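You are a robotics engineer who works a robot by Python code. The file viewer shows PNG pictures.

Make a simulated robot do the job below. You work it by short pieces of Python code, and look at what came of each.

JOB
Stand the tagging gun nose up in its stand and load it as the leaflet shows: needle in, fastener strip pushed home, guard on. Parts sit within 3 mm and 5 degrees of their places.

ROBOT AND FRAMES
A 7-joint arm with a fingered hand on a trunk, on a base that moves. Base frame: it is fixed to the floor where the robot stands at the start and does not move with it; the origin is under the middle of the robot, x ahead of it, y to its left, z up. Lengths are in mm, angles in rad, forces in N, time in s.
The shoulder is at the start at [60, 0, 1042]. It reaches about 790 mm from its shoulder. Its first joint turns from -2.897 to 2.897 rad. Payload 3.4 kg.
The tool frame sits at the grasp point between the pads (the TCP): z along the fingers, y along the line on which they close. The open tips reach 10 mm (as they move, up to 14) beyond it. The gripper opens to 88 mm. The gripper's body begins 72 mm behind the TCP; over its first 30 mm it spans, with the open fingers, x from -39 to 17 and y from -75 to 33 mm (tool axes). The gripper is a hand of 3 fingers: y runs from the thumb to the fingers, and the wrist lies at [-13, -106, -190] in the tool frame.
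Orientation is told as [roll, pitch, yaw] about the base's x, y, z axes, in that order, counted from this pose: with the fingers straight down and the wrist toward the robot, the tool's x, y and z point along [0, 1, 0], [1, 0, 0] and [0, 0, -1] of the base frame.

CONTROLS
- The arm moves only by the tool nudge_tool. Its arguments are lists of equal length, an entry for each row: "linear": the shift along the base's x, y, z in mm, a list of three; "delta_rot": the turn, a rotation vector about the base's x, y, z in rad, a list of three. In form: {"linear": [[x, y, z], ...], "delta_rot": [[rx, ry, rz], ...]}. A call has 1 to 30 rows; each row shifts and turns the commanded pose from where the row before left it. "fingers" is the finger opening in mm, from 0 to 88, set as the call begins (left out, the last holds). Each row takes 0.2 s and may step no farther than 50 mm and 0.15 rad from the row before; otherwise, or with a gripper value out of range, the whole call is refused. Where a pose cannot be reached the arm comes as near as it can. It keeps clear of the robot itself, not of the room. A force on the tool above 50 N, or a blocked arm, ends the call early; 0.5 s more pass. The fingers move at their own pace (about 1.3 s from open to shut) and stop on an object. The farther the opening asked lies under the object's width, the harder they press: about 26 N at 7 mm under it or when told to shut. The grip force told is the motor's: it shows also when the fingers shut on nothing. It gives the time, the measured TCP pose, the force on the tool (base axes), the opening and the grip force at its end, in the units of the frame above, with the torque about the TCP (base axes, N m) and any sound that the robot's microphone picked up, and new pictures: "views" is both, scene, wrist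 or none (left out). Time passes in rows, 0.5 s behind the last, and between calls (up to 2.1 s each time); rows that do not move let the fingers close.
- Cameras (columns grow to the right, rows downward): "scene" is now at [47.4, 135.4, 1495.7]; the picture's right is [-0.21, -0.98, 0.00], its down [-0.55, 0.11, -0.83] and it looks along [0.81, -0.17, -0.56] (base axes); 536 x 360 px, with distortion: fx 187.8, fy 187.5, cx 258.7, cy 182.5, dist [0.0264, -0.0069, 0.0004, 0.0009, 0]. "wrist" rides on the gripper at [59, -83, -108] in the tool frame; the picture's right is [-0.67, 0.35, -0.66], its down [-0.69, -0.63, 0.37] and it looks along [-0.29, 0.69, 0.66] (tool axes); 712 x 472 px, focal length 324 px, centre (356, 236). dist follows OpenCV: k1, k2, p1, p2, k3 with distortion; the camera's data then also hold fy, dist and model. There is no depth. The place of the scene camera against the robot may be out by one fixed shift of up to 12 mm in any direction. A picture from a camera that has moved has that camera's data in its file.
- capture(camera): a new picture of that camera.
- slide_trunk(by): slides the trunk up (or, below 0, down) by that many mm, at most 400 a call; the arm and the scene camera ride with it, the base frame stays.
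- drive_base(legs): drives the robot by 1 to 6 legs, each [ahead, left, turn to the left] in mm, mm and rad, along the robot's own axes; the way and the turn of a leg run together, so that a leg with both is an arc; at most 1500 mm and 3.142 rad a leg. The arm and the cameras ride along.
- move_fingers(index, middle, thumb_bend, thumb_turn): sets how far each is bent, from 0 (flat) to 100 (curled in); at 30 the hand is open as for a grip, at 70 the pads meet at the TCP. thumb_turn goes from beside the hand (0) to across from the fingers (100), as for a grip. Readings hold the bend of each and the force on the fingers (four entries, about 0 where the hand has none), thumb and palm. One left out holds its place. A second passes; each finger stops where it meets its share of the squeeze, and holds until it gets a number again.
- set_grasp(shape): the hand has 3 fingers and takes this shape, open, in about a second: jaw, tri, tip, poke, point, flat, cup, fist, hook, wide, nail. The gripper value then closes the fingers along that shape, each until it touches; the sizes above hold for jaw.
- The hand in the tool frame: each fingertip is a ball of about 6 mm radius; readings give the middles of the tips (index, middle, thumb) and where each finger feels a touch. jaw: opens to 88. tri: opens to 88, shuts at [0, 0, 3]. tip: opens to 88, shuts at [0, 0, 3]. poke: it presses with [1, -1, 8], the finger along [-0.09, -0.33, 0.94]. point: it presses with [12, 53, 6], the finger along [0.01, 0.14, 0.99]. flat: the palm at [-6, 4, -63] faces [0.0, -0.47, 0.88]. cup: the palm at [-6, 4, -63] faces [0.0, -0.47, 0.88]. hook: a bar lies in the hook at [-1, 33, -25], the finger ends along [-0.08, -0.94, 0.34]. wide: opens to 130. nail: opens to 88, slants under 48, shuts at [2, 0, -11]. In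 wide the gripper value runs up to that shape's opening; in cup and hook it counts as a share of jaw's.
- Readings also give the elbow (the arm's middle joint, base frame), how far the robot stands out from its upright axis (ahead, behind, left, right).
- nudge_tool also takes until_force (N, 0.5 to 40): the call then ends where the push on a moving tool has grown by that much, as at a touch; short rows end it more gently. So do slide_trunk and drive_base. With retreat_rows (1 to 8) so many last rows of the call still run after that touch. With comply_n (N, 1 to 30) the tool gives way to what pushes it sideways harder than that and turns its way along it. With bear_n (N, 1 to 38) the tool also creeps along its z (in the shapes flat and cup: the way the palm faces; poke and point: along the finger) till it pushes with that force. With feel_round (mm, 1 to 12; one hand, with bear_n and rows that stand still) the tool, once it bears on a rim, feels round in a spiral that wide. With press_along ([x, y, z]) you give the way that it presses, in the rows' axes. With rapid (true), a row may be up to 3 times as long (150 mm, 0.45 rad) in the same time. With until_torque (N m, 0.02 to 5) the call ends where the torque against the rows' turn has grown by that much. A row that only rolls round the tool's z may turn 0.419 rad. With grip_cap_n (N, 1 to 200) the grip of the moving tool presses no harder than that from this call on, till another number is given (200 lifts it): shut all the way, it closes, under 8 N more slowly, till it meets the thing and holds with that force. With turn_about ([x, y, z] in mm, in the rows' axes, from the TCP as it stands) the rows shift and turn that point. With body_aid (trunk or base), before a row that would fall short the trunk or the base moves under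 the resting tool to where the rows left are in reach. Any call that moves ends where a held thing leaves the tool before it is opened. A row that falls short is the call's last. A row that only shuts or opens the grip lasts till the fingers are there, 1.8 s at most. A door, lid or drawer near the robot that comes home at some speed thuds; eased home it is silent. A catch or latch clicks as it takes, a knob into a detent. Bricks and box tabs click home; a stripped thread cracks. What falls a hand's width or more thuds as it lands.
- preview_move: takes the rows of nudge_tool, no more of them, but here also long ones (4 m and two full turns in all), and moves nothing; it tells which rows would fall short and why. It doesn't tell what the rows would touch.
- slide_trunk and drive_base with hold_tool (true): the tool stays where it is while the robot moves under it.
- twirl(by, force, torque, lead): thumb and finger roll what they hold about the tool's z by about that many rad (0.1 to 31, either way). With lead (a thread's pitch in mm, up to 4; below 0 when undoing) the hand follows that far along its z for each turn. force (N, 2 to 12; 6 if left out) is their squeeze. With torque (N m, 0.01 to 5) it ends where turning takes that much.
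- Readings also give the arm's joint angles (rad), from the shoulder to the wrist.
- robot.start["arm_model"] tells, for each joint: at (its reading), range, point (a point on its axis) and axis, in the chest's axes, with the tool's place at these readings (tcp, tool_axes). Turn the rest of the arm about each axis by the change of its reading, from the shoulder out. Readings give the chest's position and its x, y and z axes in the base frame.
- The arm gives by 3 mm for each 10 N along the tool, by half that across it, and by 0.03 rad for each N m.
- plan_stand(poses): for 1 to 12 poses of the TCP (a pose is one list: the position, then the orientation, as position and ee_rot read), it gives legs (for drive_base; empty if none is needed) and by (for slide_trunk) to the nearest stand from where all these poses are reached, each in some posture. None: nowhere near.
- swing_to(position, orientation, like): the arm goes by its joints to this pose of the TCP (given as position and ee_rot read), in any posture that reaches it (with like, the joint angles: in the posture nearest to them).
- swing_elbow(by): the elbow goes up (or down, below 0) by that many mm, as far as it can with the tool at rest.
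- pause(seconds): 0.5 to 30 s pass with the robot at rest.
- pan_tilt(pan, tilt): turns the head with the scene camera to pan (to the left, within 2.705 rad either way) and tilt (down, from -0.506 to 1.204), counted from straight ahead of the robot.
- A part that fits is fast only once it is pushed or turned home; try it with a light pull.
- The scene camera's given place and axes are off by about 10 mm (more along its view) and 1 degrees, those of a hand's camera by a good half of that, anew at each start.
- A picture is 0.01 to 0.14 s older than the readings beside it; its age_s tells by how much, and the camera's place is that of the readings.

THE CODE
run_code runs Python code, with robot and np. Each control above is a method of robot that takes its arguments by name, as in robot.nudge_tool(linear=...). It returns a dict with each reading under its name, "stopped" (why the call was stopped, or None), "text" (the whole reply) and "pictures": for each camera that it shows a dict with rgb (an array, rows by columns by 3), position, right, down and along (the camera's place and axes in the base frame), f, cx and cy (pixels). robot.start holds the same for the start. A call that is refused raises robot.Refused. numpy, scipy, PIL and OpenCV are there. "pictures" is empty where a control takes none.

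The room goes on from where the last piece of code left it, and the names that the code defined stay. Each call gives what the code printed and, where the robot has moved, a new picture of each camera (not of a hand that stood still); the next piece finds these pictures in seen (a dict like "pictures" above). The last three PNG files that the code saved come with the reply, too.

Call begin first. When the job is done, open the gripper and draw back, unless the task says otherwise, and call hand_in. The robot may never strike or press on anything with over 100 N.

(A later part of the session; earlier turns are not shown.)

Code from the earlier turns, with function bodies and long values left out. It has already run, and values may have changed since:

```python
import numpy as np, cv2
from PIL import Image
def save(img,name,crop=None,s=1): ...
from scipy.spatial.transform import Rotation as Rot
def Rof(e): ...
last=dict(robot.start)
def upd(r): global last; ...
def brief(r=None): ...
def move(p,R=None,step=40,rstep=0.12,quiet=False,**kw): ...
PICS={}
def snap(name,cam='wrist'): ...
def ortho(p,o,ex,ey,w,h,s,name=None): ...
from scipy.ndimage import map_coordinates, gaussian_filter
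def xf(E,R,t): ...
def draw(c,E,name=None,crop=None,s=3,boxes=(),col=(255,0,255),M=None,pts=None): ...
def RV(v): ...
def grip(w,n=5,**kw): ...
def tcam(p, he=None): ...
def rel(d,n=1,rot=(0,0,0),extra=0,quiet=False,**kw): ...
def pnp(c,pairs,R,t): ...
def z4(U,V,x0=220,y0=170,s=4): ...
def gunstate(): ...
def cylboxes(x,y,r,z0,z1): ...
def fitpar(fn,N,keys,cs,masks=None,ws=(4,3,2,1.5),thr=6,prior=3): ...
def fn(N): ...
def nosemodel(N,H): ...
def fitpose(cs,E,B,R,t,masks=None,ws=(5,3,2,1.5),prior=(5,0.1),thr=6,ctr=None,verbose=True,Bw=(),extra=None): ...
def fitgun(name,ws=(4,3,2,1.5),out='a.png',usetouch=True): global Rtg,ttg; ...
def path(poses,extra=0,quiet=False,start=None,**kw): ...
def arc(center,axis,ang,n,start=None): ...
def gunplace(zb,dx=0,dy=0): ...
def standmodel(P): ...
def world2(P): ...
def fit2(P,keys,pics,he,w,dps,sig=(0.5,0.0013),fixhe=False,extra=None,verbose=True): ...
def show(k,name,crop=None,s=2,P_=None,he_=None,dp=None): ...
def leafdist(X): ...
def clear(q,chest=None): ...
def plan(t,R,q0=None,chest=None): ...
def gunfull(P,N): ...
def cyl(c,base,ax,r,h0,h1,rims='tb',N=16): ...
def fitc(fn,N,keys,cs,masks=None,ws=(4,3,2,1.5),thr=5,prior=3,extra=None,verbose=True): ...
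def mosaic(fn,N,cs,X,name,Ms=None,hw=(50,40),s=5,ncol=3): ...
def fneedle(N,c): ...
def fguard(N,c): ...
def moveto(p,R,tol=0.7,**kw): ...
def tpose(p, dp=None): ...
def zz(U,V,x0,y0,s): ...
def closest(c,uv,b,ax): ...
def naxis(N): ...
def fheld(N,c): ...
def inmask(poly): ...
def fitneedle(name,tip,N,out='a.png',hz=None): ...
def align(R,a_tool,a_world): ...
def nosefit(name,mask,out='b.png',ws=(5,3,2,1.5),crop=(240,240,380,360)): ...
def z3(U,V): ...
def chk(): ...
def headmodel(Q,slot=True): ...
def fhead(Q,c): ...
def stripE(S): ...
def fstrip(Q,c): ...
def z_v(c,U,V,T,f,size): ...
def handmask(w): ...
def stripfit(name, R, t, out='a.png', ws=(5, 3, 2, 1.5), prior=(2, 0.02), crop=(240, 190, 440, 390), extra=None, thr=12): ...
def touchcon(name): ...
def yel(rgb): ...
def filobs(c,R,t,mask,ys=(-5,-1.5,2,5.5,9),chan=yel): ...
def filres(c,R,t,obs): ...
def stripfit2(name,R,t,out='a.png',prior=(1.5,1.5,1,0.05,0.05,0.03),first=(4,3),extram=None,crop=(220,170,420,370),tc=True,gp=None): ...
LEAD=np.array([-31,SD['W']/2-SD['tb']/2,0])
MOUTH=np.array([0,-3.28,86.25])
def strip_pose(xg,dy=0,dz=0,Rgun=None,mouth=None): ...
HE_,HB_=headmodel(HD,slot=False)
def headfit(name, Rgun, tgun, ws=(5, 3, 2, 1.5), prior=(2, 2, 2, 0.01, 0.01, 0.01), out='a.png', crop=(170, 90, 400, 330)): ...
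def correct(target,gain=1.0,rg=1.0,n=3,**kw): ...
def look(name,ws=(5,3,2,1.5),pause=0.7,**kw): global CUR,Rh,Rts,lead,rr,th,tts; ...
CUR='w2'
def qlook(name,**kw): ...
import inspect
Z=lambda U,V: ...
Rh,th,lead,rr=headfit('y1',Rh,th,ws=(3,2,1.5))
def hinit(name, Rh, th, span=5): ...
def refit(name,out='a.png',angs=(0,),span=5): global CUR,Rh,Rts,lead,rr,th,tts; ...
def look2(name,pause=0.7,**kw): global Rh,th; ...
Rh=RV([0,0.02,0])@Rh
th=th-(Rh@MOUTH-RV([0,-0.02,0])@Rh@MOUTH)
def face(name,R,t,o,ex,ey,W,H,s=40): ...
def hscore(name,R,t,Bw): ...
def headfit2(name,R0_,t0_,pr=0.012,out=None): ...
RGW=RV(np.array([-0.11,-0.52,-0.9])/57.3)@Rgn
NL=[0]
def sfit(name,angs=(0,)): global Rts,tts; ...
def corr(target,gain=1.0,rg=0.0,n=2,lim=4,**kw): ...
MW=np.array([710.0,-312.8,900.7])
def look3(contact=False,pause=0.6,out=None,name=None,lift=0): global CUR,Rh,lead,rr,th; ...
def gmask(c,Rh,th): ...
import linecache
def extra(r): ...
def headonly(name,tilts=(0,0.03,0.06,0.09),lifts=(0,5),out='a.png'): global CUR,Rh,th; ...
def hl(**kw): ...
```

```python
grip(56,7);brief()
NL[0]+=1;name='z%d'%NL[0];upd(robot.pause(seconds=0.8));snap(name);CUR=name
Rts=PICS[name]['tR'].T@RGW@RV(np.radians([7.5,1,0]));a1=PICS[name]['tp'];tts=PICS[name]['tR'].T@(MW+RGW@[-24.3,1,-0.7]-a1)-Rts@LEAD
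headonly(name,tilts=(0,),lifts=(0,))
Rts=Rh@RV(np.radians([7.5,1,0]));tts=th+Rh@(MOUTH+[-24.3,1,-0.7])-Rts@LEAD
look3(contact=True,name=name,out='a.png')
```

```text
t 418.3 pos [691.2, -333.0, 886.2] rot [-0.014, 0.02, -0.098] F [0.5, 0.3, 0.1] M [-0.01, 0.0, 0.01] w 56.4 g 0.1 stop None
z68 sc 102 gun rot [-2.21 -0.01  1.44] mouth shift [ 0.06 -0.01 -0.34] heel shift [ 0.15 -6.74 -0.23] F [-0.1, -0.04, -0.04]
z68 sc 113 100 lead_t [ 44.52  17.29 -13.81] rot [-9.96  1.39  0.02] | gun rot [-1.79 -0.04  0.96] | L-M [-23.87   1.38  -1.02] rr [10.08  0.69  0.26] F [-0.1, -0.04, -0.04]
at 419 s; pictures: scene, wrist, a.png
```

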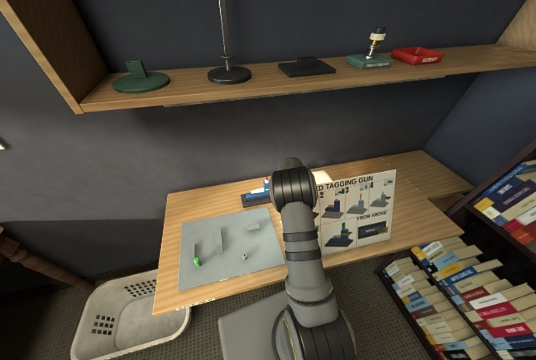

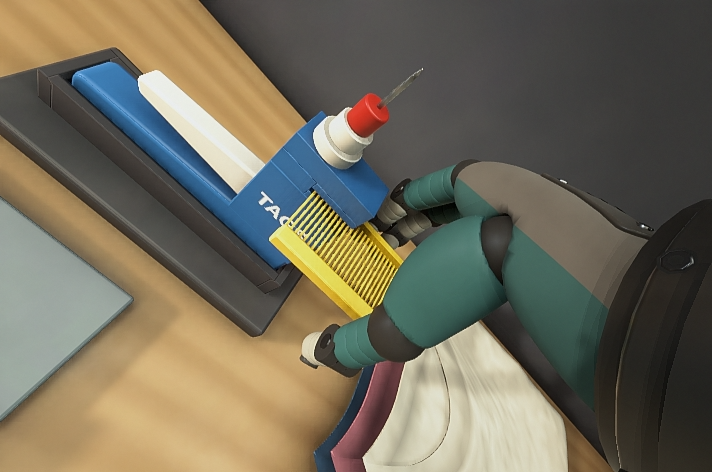

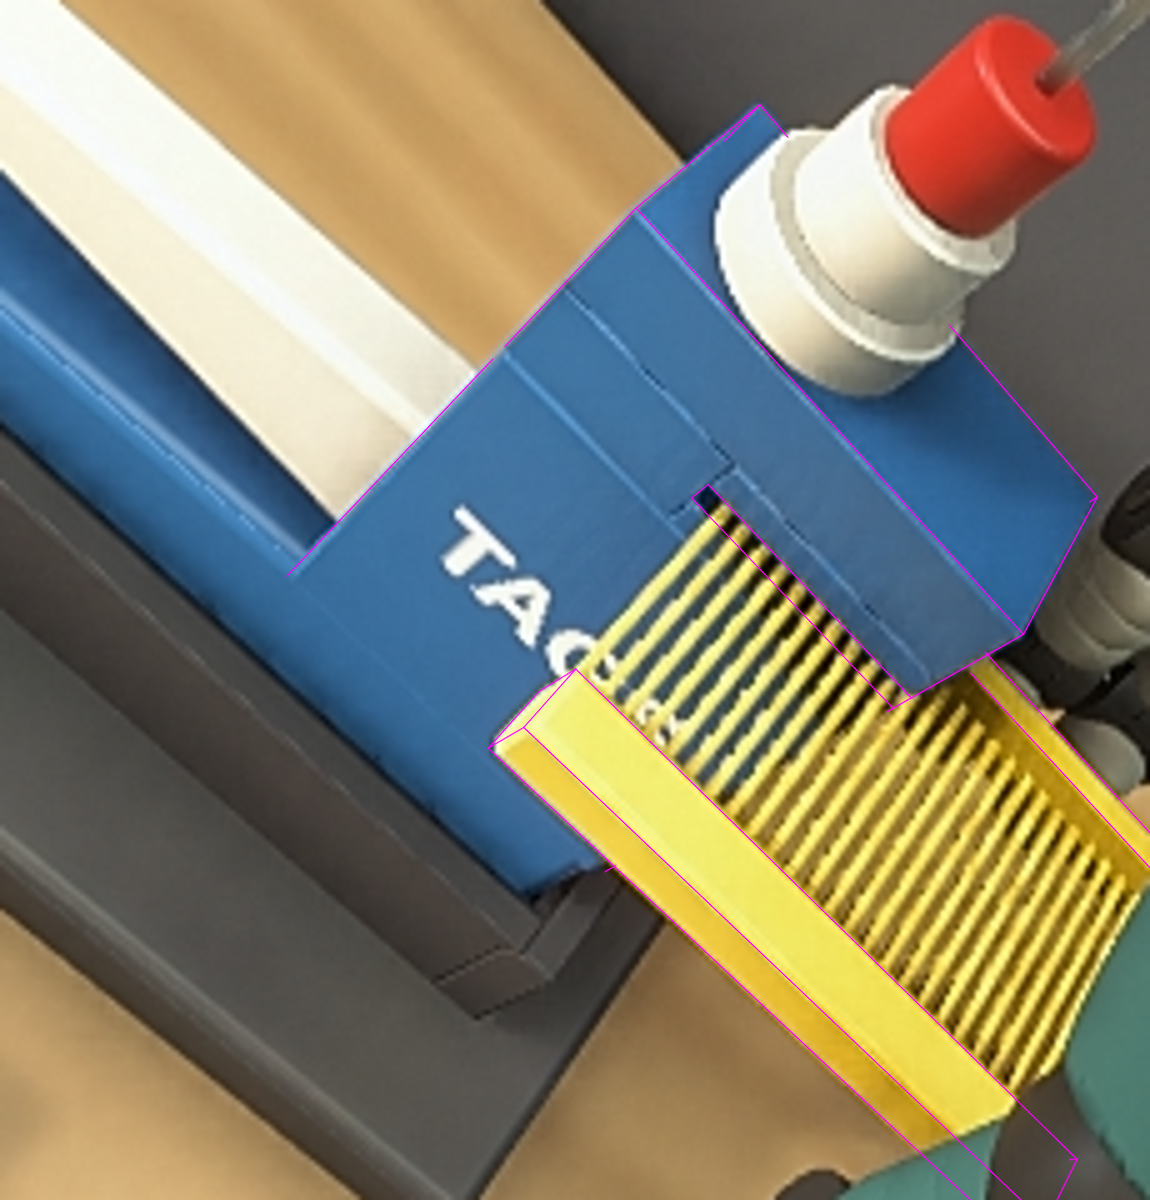

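```python
def reinit(roll=7.5,pitch=1,l=(-24.3,1,-0.7)):
    global Rts,tts,Rh,th,CUR
    NL[0]+=1;name='z%d'%NL[0];upd(robot.pause(seconds=0.8));p=snap(name);CUR=name
    a1=(tpose(p)[0]+p['tp'])/2;R1=p['tR'];Rh=R1.T@RGW;th=R1.T@(MW-a1)-Rh@MOUTH;th=hinit(name,Rh,th,4)
    Rts=Rh@RV(np.radians([roll,pitch,0]));tts=th+Rh@(MOUTH+np.array(l))-Rts@LEAD
    s,Rh,th,_,_=headfit2(name,Rh,th,pr=0.003)
    Rts=Rh@RV(np.radians([roll,pitch,0]));tts=th+Rh@(MOUTH+np.array(l))-Rts@LEAD
    return look3(name=name,out='a.png')
rel([0,0,8],n=4,until_force=2)
move(np.array([692.8,-333.2,898.8]),Rof([-0.015,-0.072,-0.1]),step=2,rstep=0.02,until_force=2);chk()
reinit()
print('T-bar face, paddle face in tool',tts+Rts@[15.5,18.7,0],tts+Rts@[15.5,-18.7,0],last['fingertips'])
```

```text
t 420.5 pos [692.1, -330.9, 895.9] rot [-0.014, 0.02, -0.098] F [-0.7, 0.8, 0.0] M [-0.01, 0.02, -0.02] w 56.4 g 0.1 stop None
t 422.1 pos [692.4, -333.5, 897.3] rot [-0.011, -0.07, -0.101] F [0.0, 0.6, 0.6] M [-0.01, 0.04, 0.04] w 56.4 g 0.0 stop None
q [0.279, 0.759, -0.157, 1.599, -1.854, -0.276, 1.703] elbow [352.4, -220.7, 1270.5] clear (np.float64(49.0), np.float64(58.0), np.float64(108.0))
z69 sc 127 91 lead_t [46.8  17.36 -0.55] rot [-4.4   1.49 -0.28] | gun rot [-0.02  0.08  0.05] | L-M [-24.01   0.7   -0.59] rr [7.89 0.95 1.29] F [0.11, 0.08, 0.01]
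T-bar face, paddle face in tool [ 0.32 19.09  0.53] [  0.17 -18.2    3.41] [[7.3, 33.2, 2.5], [-6.4, 33.6, 3.2], [-0.7, -34.7, 2.8]]
at 423 s; pictures: scene, wrist, a.png
```

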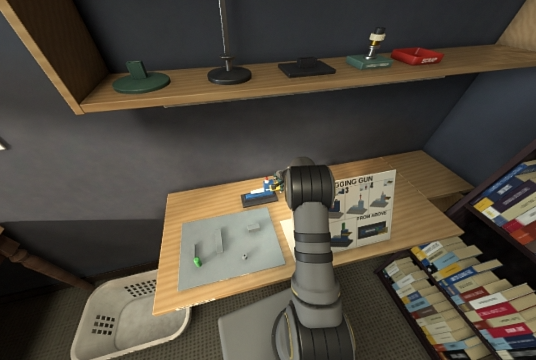

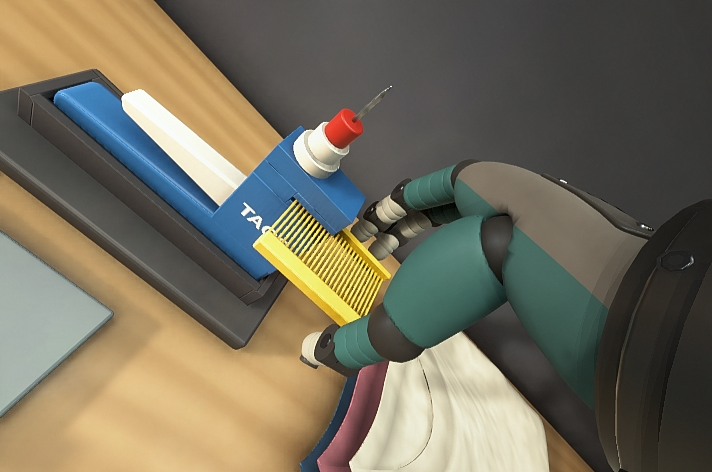

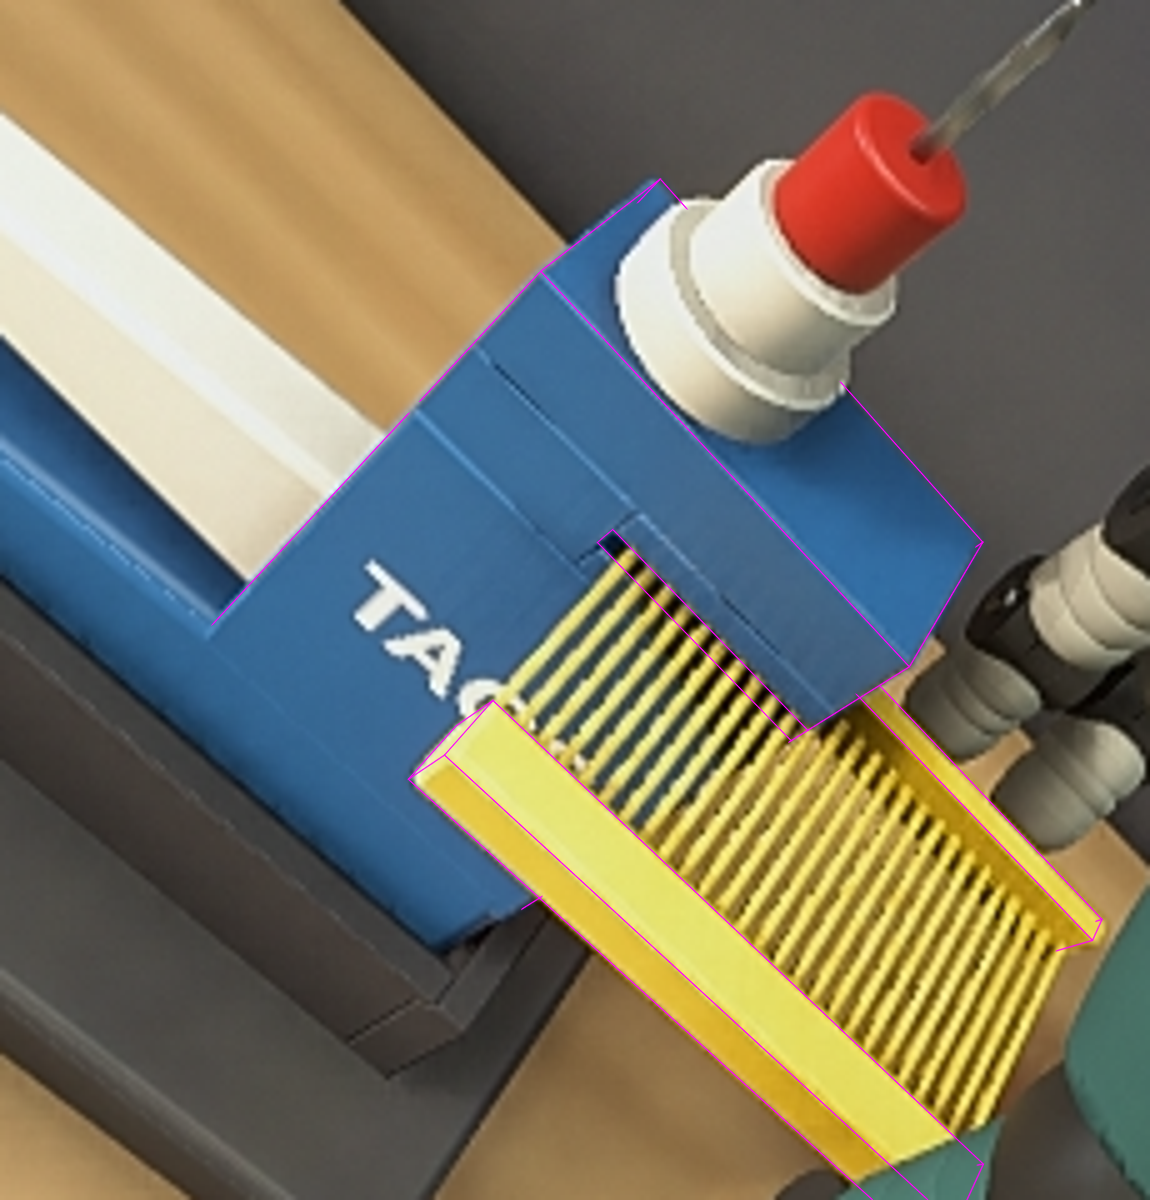

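```python
rel([0,0,1.4],n=2,quiet=True)
grip(20,9,grip_cap_n=7);brief()
tts=tts+[0,0,1.4]
look3(contact=True);print(last['finger forces'],last['touch'])
R1=PICS[CUR]['tR'];piv=R1@np.array([0,17,0.5])
rv=-RGW[:,0]*np.radians(rr[0]);d=piv-RV(rv)@piv+np.array([0,0,-0.5])
rel(d,n=6,rot=rv,quiet=True)
look3(contact=True,out='a.png');print(last['finger forces'],last['touch'])
```

```text
t 426.1 pos [692.9, -335.1, 898.8] rot [-0.01, -0.07, -0.101] F [0.5, -0.5, 0.4] M [0.02, -0.04, -0.04] w 31.6 g 6.6 stop None
z70 sc 95 110 lead_t [47.25 15.63  0.2 ] rot [-0.75  1.35  0.27] | gun rot [0.39 0.14 1.3 ] | L-M [-24.29   1.12  -1.09] rr [ 3.85  0.7  -0.54] F [0.06, -0.37, -0.28]
[3.8, 3.0, 0.0, 0.0, 6.5, 0.0] [[8.7, 16.7, 3.2], [-7.1, 15.7, 3.0], [0.2, -20.9, 3.2]]
z71 sc 97 114 lead_t [47.09 15.61  0.19] rot [-0.62  1.44  0.29] | gun rot [0.48 0.21 1.16] | L-M [-24.6    0.89  -1.59] rr [ 0.12  0.72 -0.5 ] F [0.23, -0.13, 0.26]
[3.8, 2.9, 0.0, 0.1, 6.6, 0.0] [[8.4, 16.7, 2.9], [-6.9, 15.7, 4.0], [0.2, -20.5, 3.5]]
at 429 s; pictures: scene, wrist, a.png
```

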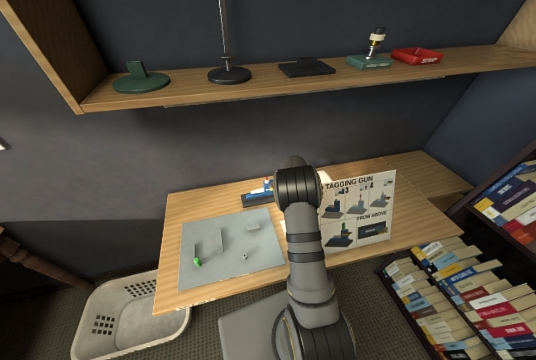

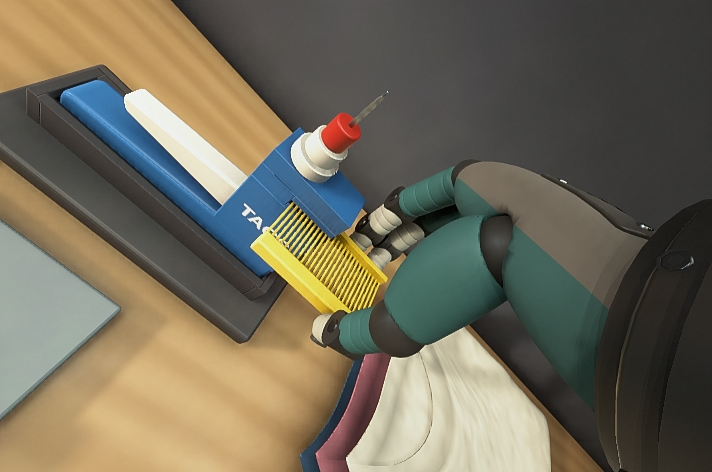

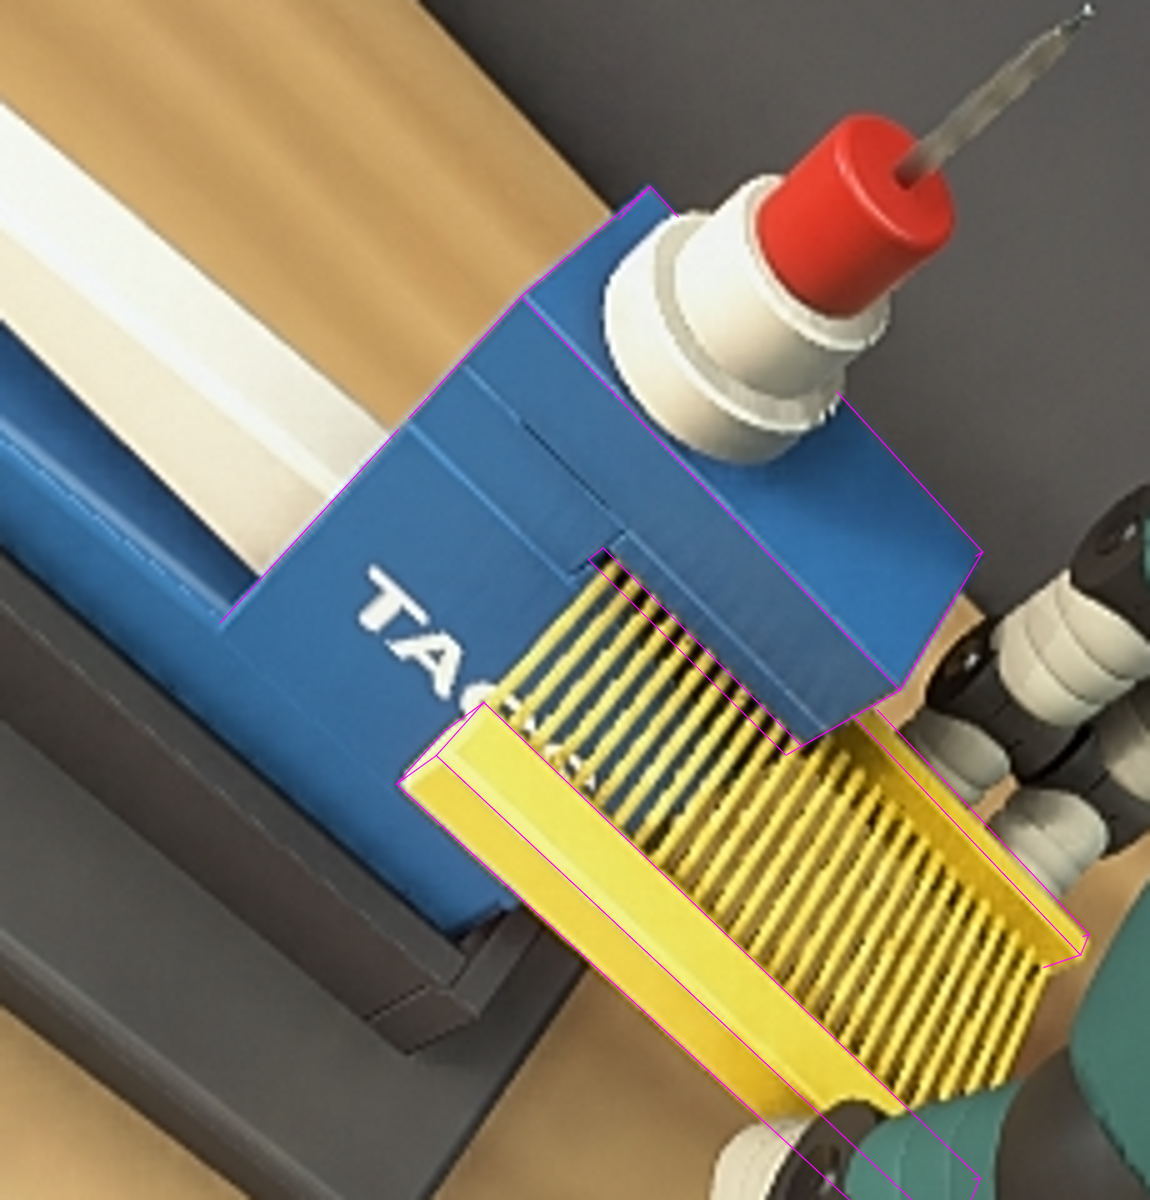

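```python
grip(20,5,grip_cap_n=2.0);look3(contact=True);print(last['finger forces'],last['gripper_width'],last['fingertips'])
grip(42,6);look3(contact=True,out='a.png');print(last['finger forces'],last['gripper_width'],last['fingertips'])
```

```text
z72 sc 99 117 lead_t [47.07 15.48  0.29] rot [-1.41  1.22  0.72] | gun rot [0.46 0.14 1.04] | L-M [-24.66   0.97  -1.45] rr [ 0.94  0.56 -0.8 ] F [0.17, 0.16, -0.26]
[1.4, 0.8, 0.0, 0.1, 2.0, 0.0] 33.5 [[8.0, 21.2, 3.1], [-7.6, 20.0, 2.8], [0.3, -26.0, 2.4]]
z73 sc 103 112 lead_t [46.92 16.38 -0.41] rot [-8.32  1.82 -0.23] | gun rot [0.25 0.23 0.98] | L-M [-24.5    0.94  -0.62] rr [8.06 1.08 0.25] F [-0.21, -0.02, 0.13]
[0.0, 0.1, 0.0, 0.1, 0.1, 0.1] 41.3 [[7.3, 26.7, 4.1], [-7.5, 27.3, 3.7], [0.2, -27.2, 3.2]]
at 434 s; pictures: scene, wrist, a.png
```

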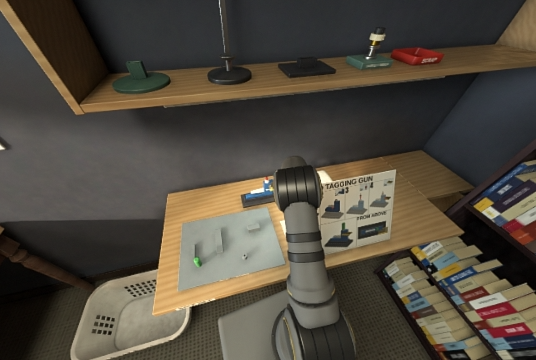

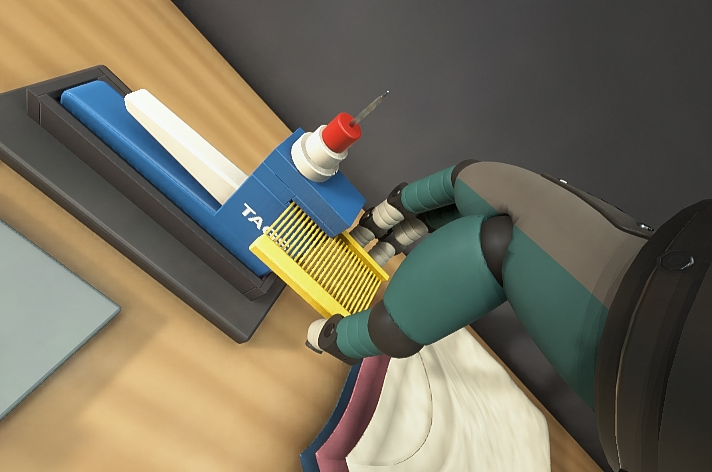

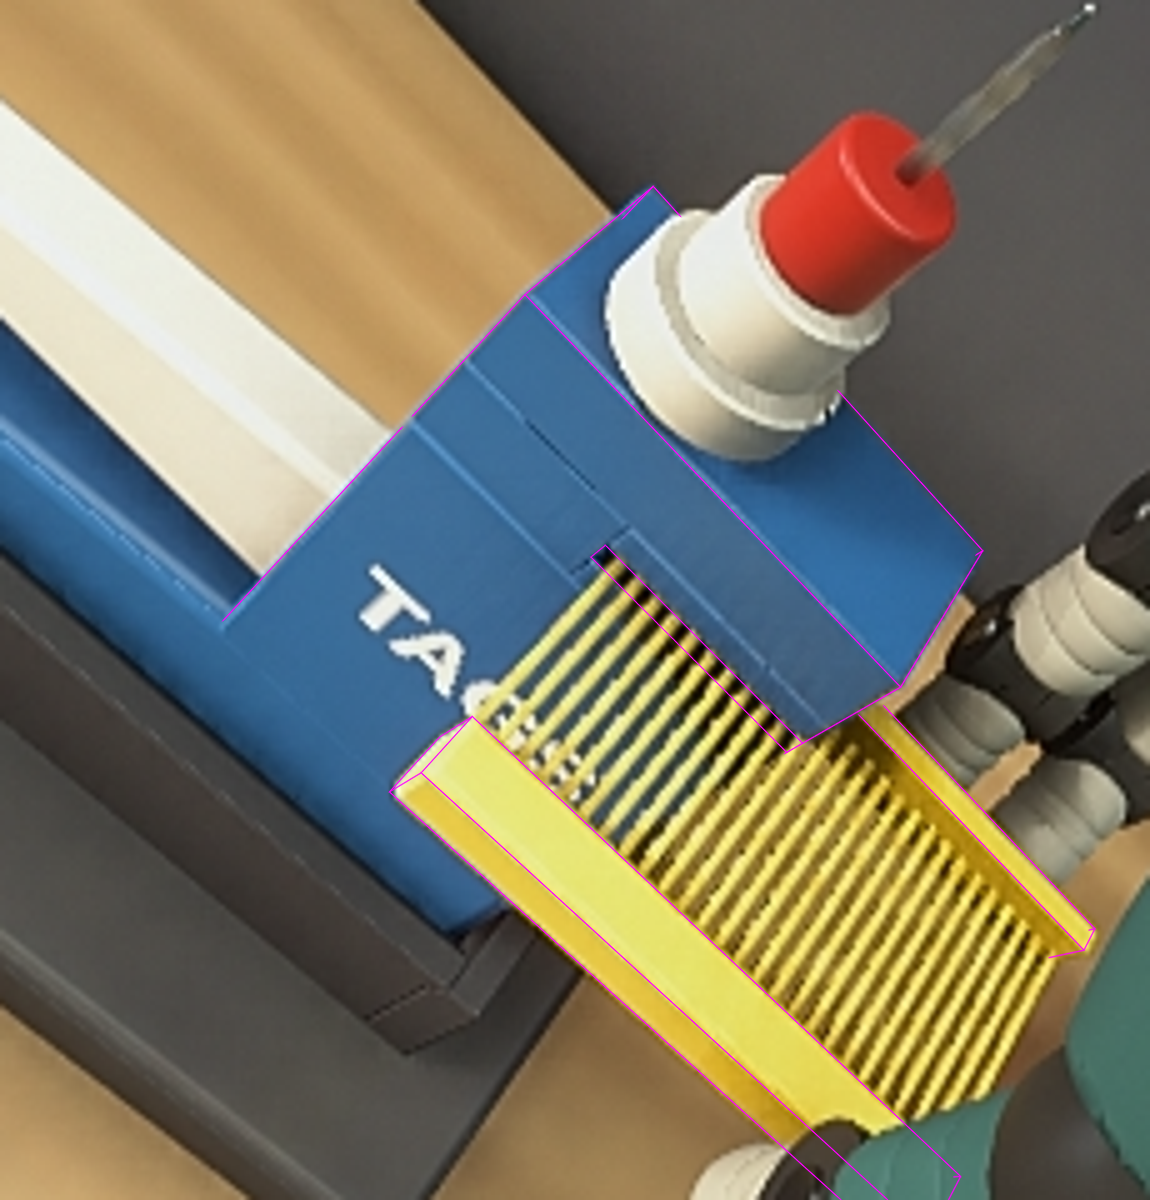

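```python
img=PICS['leaf3']['rgb']
src=np.float32([(101,431),(538,556),(478,678),(0,625)])/2-0.25
save(img,'b.png',(170,265,280,355),10)
# homography from the leaflet's plane: use the stand's outline (3 corners) and the pocket rim
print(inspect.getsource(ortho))
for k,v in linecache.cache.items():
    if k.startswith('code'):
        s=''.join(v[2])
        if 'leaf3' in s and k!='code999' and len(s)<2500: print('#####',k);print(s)
```

```text
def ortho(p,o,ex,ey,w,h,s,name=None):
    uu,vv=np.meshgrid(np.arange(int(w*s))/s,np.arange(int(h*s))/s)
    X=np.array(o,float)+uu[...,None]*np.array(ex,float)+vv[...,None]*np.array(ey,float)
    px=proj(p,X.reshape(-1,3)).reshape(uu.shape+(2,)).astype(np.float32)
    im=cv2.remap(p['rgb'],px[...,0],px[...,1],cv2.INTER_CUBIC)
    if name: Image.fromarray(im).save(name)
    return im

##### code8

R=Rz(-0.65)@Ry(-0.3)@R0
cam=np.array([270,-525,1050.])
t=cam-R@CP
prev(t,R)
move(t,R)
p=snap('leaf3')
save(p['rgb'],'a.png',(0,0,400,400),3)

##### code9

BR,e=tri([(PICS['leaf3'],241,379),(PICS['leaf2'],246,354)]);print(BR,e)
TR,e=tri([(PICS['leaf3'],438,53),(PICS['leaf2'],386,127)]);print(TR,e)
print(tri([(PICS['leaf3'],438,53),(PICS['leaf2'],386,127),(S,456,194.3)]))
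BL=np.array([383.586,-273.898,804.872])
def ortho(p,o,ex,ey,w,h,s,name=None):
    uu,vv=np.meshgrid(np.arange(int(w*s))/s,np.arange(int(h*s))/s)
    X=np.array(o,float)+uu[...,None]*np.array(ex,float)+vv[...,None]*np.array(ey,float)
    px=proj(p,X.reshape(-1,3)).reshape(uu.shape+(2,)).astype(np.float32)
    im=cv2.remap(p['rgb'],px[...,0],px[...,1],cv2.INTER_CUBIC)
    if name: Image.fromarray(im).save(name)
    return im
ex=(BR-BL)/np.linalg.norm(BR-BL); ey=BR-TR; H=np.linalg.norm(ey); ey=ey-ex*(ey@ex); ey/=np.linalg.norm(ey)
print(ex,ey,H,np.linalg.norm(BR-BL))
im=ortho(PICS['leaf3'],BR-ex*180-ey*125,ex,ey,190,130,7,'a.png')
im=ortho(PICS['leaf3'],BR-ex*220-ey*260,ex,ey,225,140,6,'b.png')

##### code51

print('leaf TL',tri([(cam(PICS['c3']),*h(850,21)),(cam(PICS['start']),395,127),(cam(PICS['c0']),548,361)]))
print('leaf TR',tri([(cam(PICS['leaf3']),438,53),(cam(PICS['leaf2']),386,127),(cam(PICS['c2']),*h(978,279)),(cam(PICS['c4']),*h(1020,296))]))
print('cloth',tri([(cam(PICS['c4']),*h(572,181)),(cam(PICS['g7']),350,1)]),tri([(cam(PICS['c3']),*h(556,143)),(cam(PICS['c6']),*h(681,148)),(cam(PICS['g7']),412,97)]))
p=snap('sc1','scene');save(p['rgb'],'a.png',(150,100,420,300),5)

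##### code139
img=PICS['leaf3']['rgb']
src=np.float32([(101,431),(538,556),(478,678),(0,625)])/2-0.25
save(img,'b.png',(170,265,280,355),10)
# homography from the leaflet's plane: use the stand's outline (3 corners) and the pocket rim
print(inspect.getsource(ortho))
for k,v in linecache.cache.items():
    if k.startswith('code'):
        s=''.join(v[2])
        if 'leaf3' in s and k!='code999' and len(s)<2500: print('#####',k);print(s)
at 434 s; pictures: b.png
```

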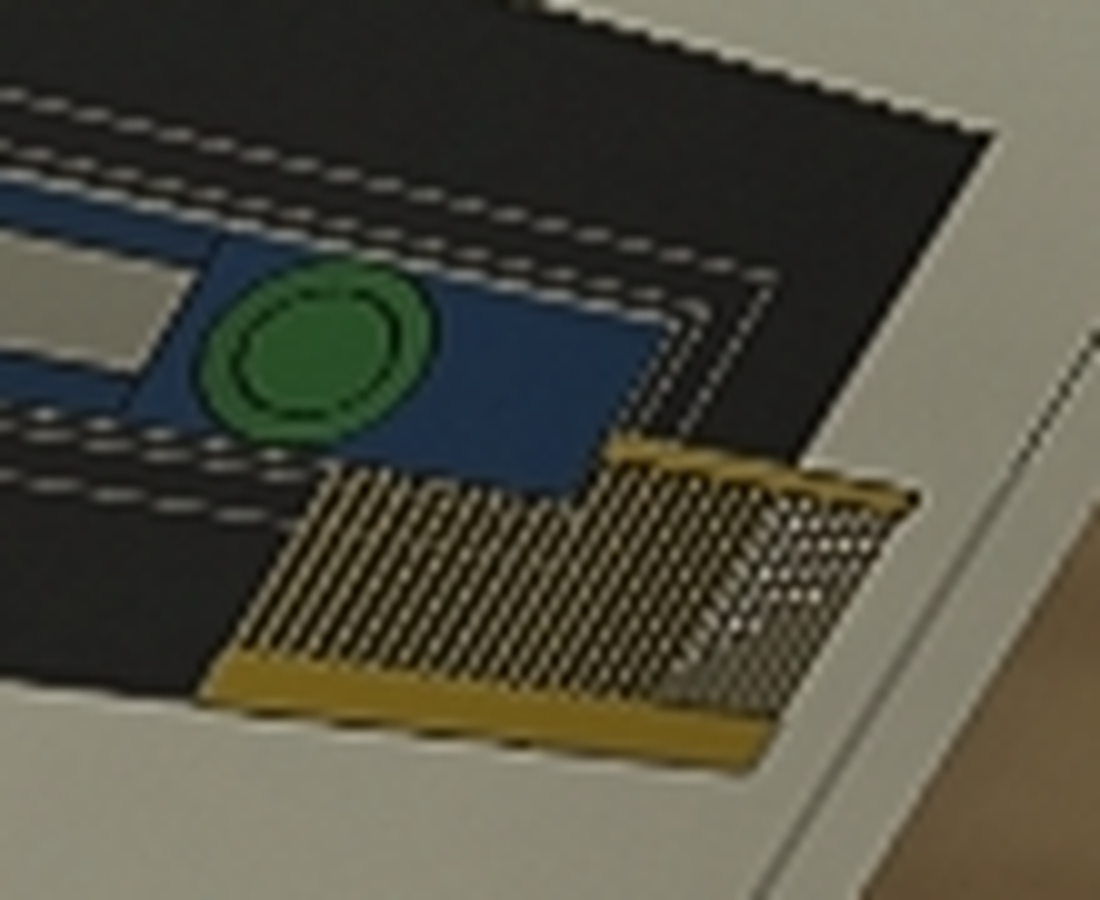

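```python
g=img.astype(np.float32).mean(2)
def edge_line(p,q,n=30,w=3):
    p,q=np.array(p,float),np.array(q,float);d=(q-p)/np.linalg.norm(q-p);nn=np.array([-d[1],d[0]]);pts=[]
    for s in np.linspace(0.08,0.92,n):
        c0=p+(q-p)*s;ts=np.linspace(-w,w,61);X=c0+ts[:,None]*nn;v=map_coordinates(g,[X[:,1],X[:,0]],order=3,mode='nearest');k=np.argmax(np.abs(np.gradient(v)));pts.append(X[k])
    vx,vy,x0,y0=cv2.fitLine(np.float32(pts),cv2.DIST_HUBER,0,0.01,0.01).ravel();return np.cross([x0,y0,1],[x0+vx,y0+vy,1])
Lt=edge_line((50.5,215.5),(269,278));Lr=edge_line((269,278),(250,311));Lb=edge_line((2,312.5),(189,334.5));Ll=edge_line((50.5,215.5),(2,307))
X=lambda a,b:(lambda v:v[:2]/v[2])(np.cross(a,b))
Q=np.float32([X(Lt,Ll),X(Lt,Lr),X(Lb,Lr),X(Lb,Ll)]);print(Q)
s=10;x0,y0=95,15
Hm=cv2.getPerspectiveTransform(Q,np.float32([[0,0],[179.07,0],[179.07,78.7],[0,78.7]])*s-np.float32([x0*s,y0*s]))
im=cv2.warpPerspective(img,Hm,(110*s,70*s),flags=cv2.INTER_CUBIC);im=np.clip(im*1.7,0,255).astype(np.uint8)
for k in range(0,110,5): im[::10,k*s]=(255,0,255)
Image.fromarray(im).save('a.png')
for nm,yy in (('head',(20,30)),('Tbar',(26.5,28.5)),('paddle',(58,62))):
    row=im[int(yy[0]*s)+1:int(yy[1]*s)].astype(float);row=np.median(row,0);print(nm)
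    v=(row[:,2]-row[:,0]) if nm=='head' else (row[:,0]-row[:,2]);v=cv2.GaussianBlur(v[None],(0,0),3)[0];gv=np.gradient(v)
    from scipy.signal import find_peaks
    pk,_=find_peaks(np.abs(gv),height=1.5,distance=12);print([(round(x0+k/s,1),round(gv[k],1)) for k in pk])
```

```text
[[ 49.05 214.29]
 [268.96 278.12]
 [231.89 340.06]
 [ -2.15 312.27]]
head
[(np.float64(111.6), np.float64(3.8)), (np.float64(114.7), np.float64(-2.5)), (np.float64(116.0), np.float64(-2.3)), (np.float64(135.0), np.float64(2.0)), (np.float64(136.3), np.float64(2.4)), (np.float64(157.1), np.float64(-3.4)), (np.float64(159.4), np.float64(-2.8)), (np.float64(164.0), np.float64(-2.6)), (np.float64(178.7), np.float64(-1.7))]
Tbar
[(np.float64(111.8), np.float64(-3.7)), (np.float64(115.5), np.float64(2.5)), (np.float64(135.9), np.float64(-2.0)), (np.float64(157.1), np.float64(5.2)), (np.float64(159.8), np.float64(2.0)), (np.float64(193.3), np.float64(-2.1)), (np.float64(194.9), np.float64(-1.6))]
paddle
[(np.float64(132.8), np.float64(5.3)), (np.float64(193.9), np.float64(-3.6))]
at 434 s; pictures: a.png
```

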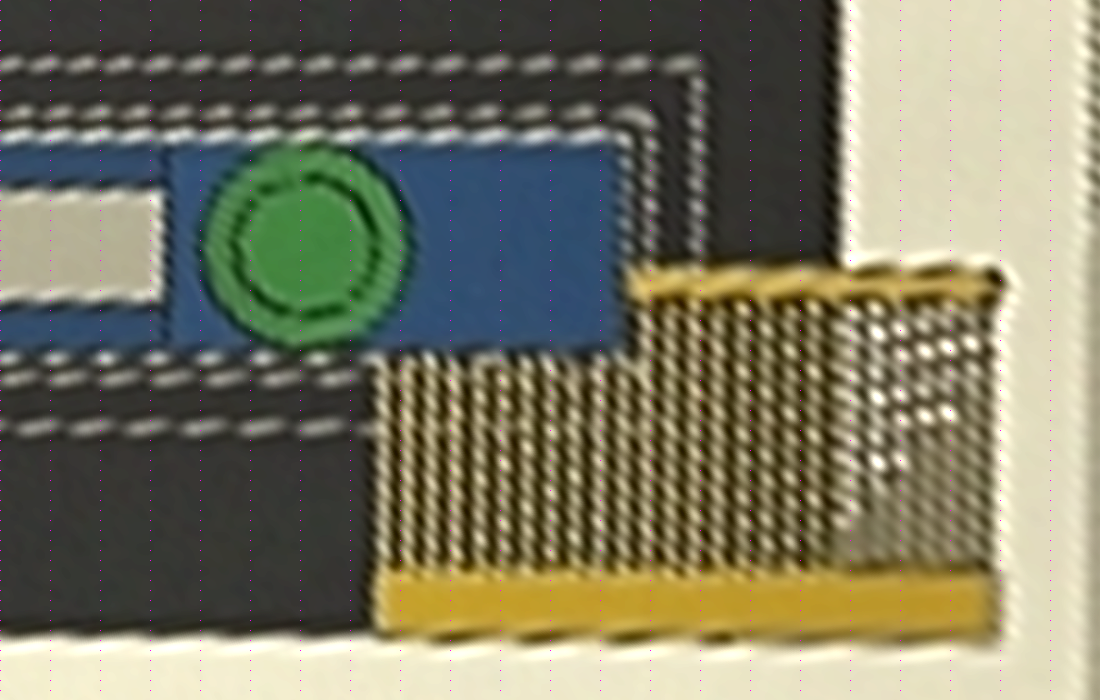

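```python
grip(54,4,grip_cap_n=10);chk()
```

```text
q [0.154, 0.798, -0.319, 1.531, -2.016, -0.379, 1.955] elbow [362.8, -197.5, 1266.8] clear (np.float64(63.0), np.float64(73.0), np.float64(112.0))
at 435 s; pictures: scene, wrist
```

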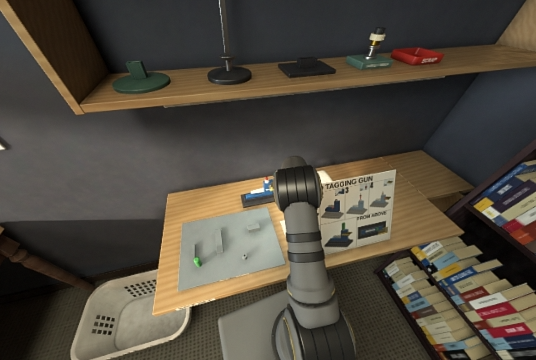

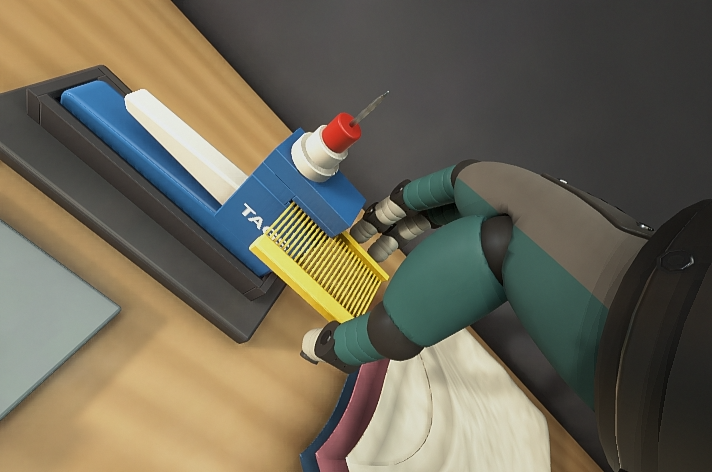

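```python
R1=PICS[CUR]['tR'];piv=R1@np.array([0,17,0.5])
rv=RGW[:,0]*np.radians(4.2);d=piv-RV(rv)@piv+np.array([0,0,2.0])+RGW@[-1.5,-1.2,0]
rel(d,n=5,rot=rv,until_force=2);chk()
reinit()
print('T-bar face, paddle face in tool',tts+Rts@[15.5,18.7,0],tts+Rts@[15.5,-18.7,0],last['fingertips'])
```

```text
t 436.3 pos [692.3, -333.3, 900.6] rot [-0.01, -0.078, -0.103] F [-0.9, 0.3, -0.5] M [0.0, -0.01, 0.0] w 55.2 g 0.1 stop None
q [0.281, 0.75, -0.15, 1.606, -1.833, -0.271, 1.682] elbow [350.3, -219.5, 1276.6] clear (np.float64(50.0), np.float64(58.0), np.float64(108.0))
z74 sc 123 88 lead_t [45.81 17.61  2.06] rot [-3.8   1.45 -0.03] | gun rot [-0.03  0.07  0.05] | L-M [-24.49   0.72  -0.71] rr [7.65 0.92 0.92] F [0.22, 0.19, 0.19]
T-bar face, paddle face in tool [-0.67 19.13  3.14] [ -0.66 -18.19   5.62] [[8.0, 32.5, 3.9], [-7.7, 33.5, 2.4], [0.0, -32.9, 2.8]]
at 437 s; pictures: scene, wrist, a.png
```

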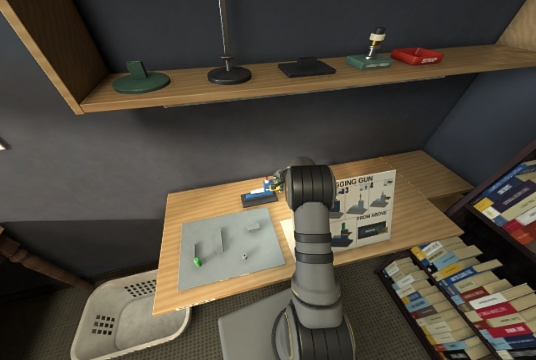

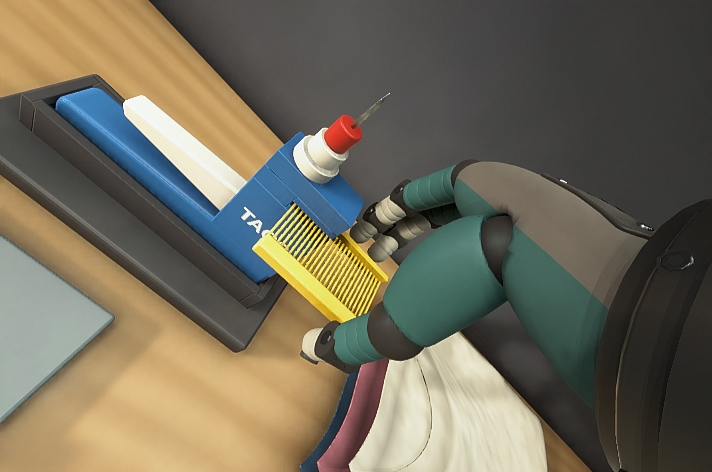

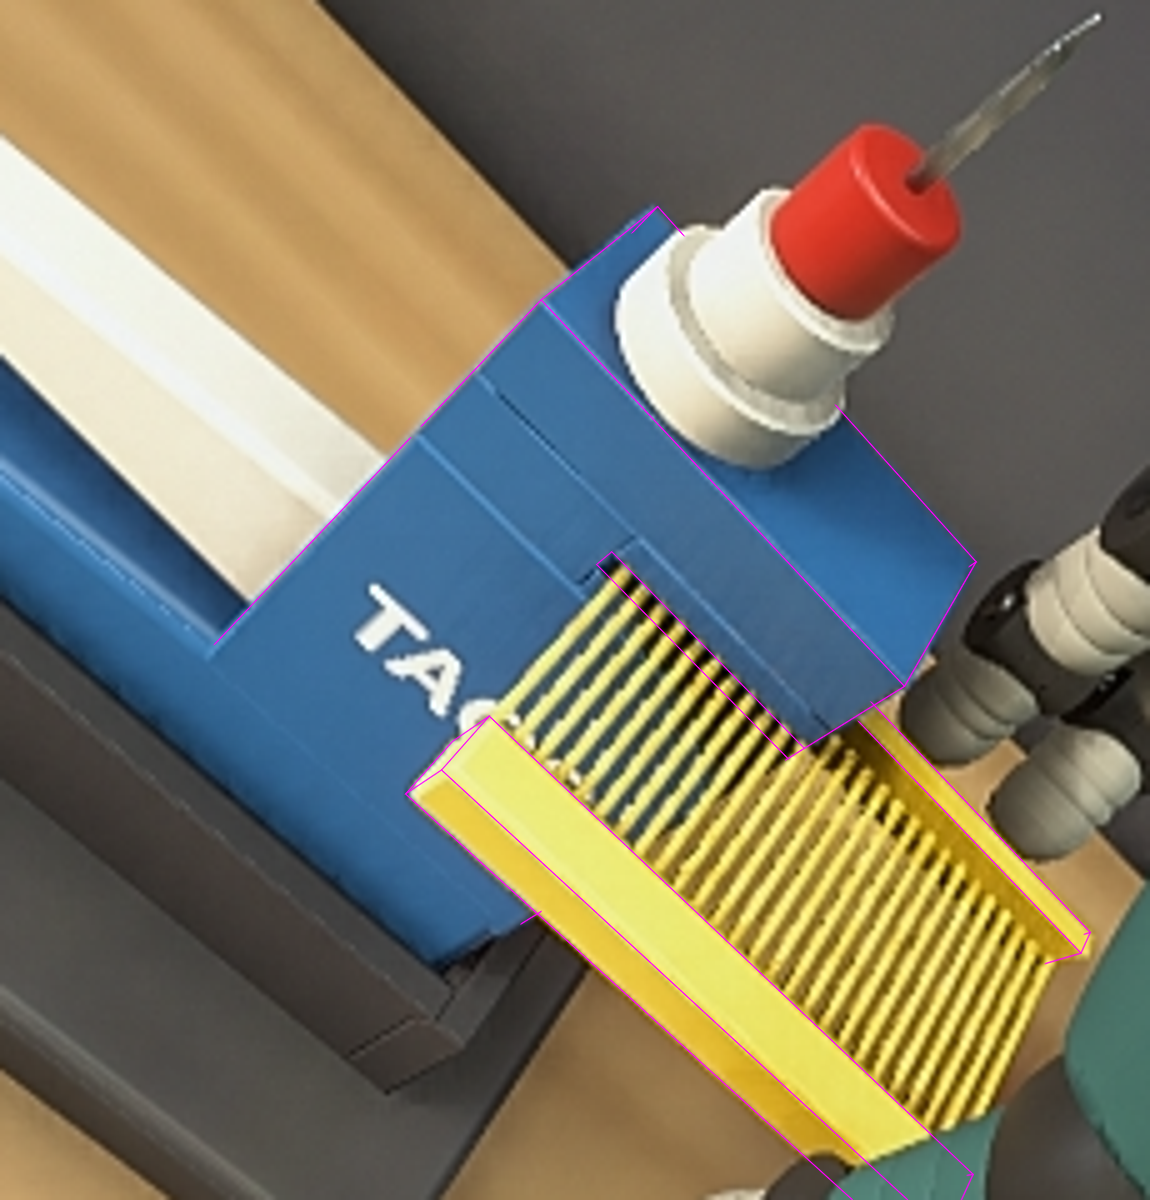

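```python
def faces(): print('    faces',tts+Rts@[15.5,18.7,0],tts+Rts@[15.5,-18.7,0],last['finger forces'],last['touch'])
grip(20,9,grip_cap_n=7)
look3(contact=True);faces()
if abs(rr[0])<8.5 and min(last['finger forces'][0],last['finger forces'][1])>1:
    R1=PICS[CUR]['tR'];piv=R1@np.array([0,17,2.5])
    rv=-RGW[:,0]*np.radians(rr[0]);d=piv-RV(rv)@piv+np.array([0,0,-0.3])
    rel(d,n=6,rot=rv,quiet=True)
    look3(contact=True);faces()
    grip(16,5,grip_cap_n=20);look3(contact=True,out='a.png');faces()
```

```text
z75 sc 95 105 lead_t [45.98 16.85  1.  ] rot [1.43 1.55 1.82] | gun rot [-0.86  0.13  0.75] | L-M [-24.68   1.53  -0.2 ] rr [ 3.26  0.97 -1.64] F [0.18, -0.07, -0.15]
    faces [-0.53 16.81  2.27] [  0.64 -20.56   1.33] [3.4, 3.4, 0.0, 0.0, 6.7, 0.0] [[6.7, 17.0, 3.9], [-6.8, 16.7, 3.4], [-0.1, -20.4, 2.2]]
z76 sc 102 110 lead_t [46.04 15.29  0.27] rot [ 0.59  2.23 -0.  ] | gun rot [1.11 0.21 0.9 ] | L-M [-24.11   0.88  -1.03] rr [-1.15  1.35  0.04] F [0.21, 0.35, 0.03]
    faces [-0.42 16.74  2.1 ] [ -0.43 -20.66   1.71] [3.3, 3.6, 0.1, 0.0, 6.5, 0.1] [[8.0, 16.4, 3.2], [-7.1, 15.7, 3.1], [-1.3, -21.5, 3.0]]
z77 sc 97 110 lead_t [46.06 15.45  0.76] rot [0.35 1.53 0.18] | gun rot [1.1  0.1  0.74] | L-M [-24.11   0.92  -1.39] rr [-0.77  0.76  0.03] F [-0.55, -0.01, 0.44]
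    faces [-0.43 16.76  2.01] [ -0.31 -20.64   1.78] [9.3, 9.5, 0.0, 0.0, 18.7, 0.1] [[7.3, 17.8, 2.7], [-6.6, 15.9, 3.6], [-0.3, -21.4, 3.1]]
at 444 s; pictures: scene, wrist, a.png
```

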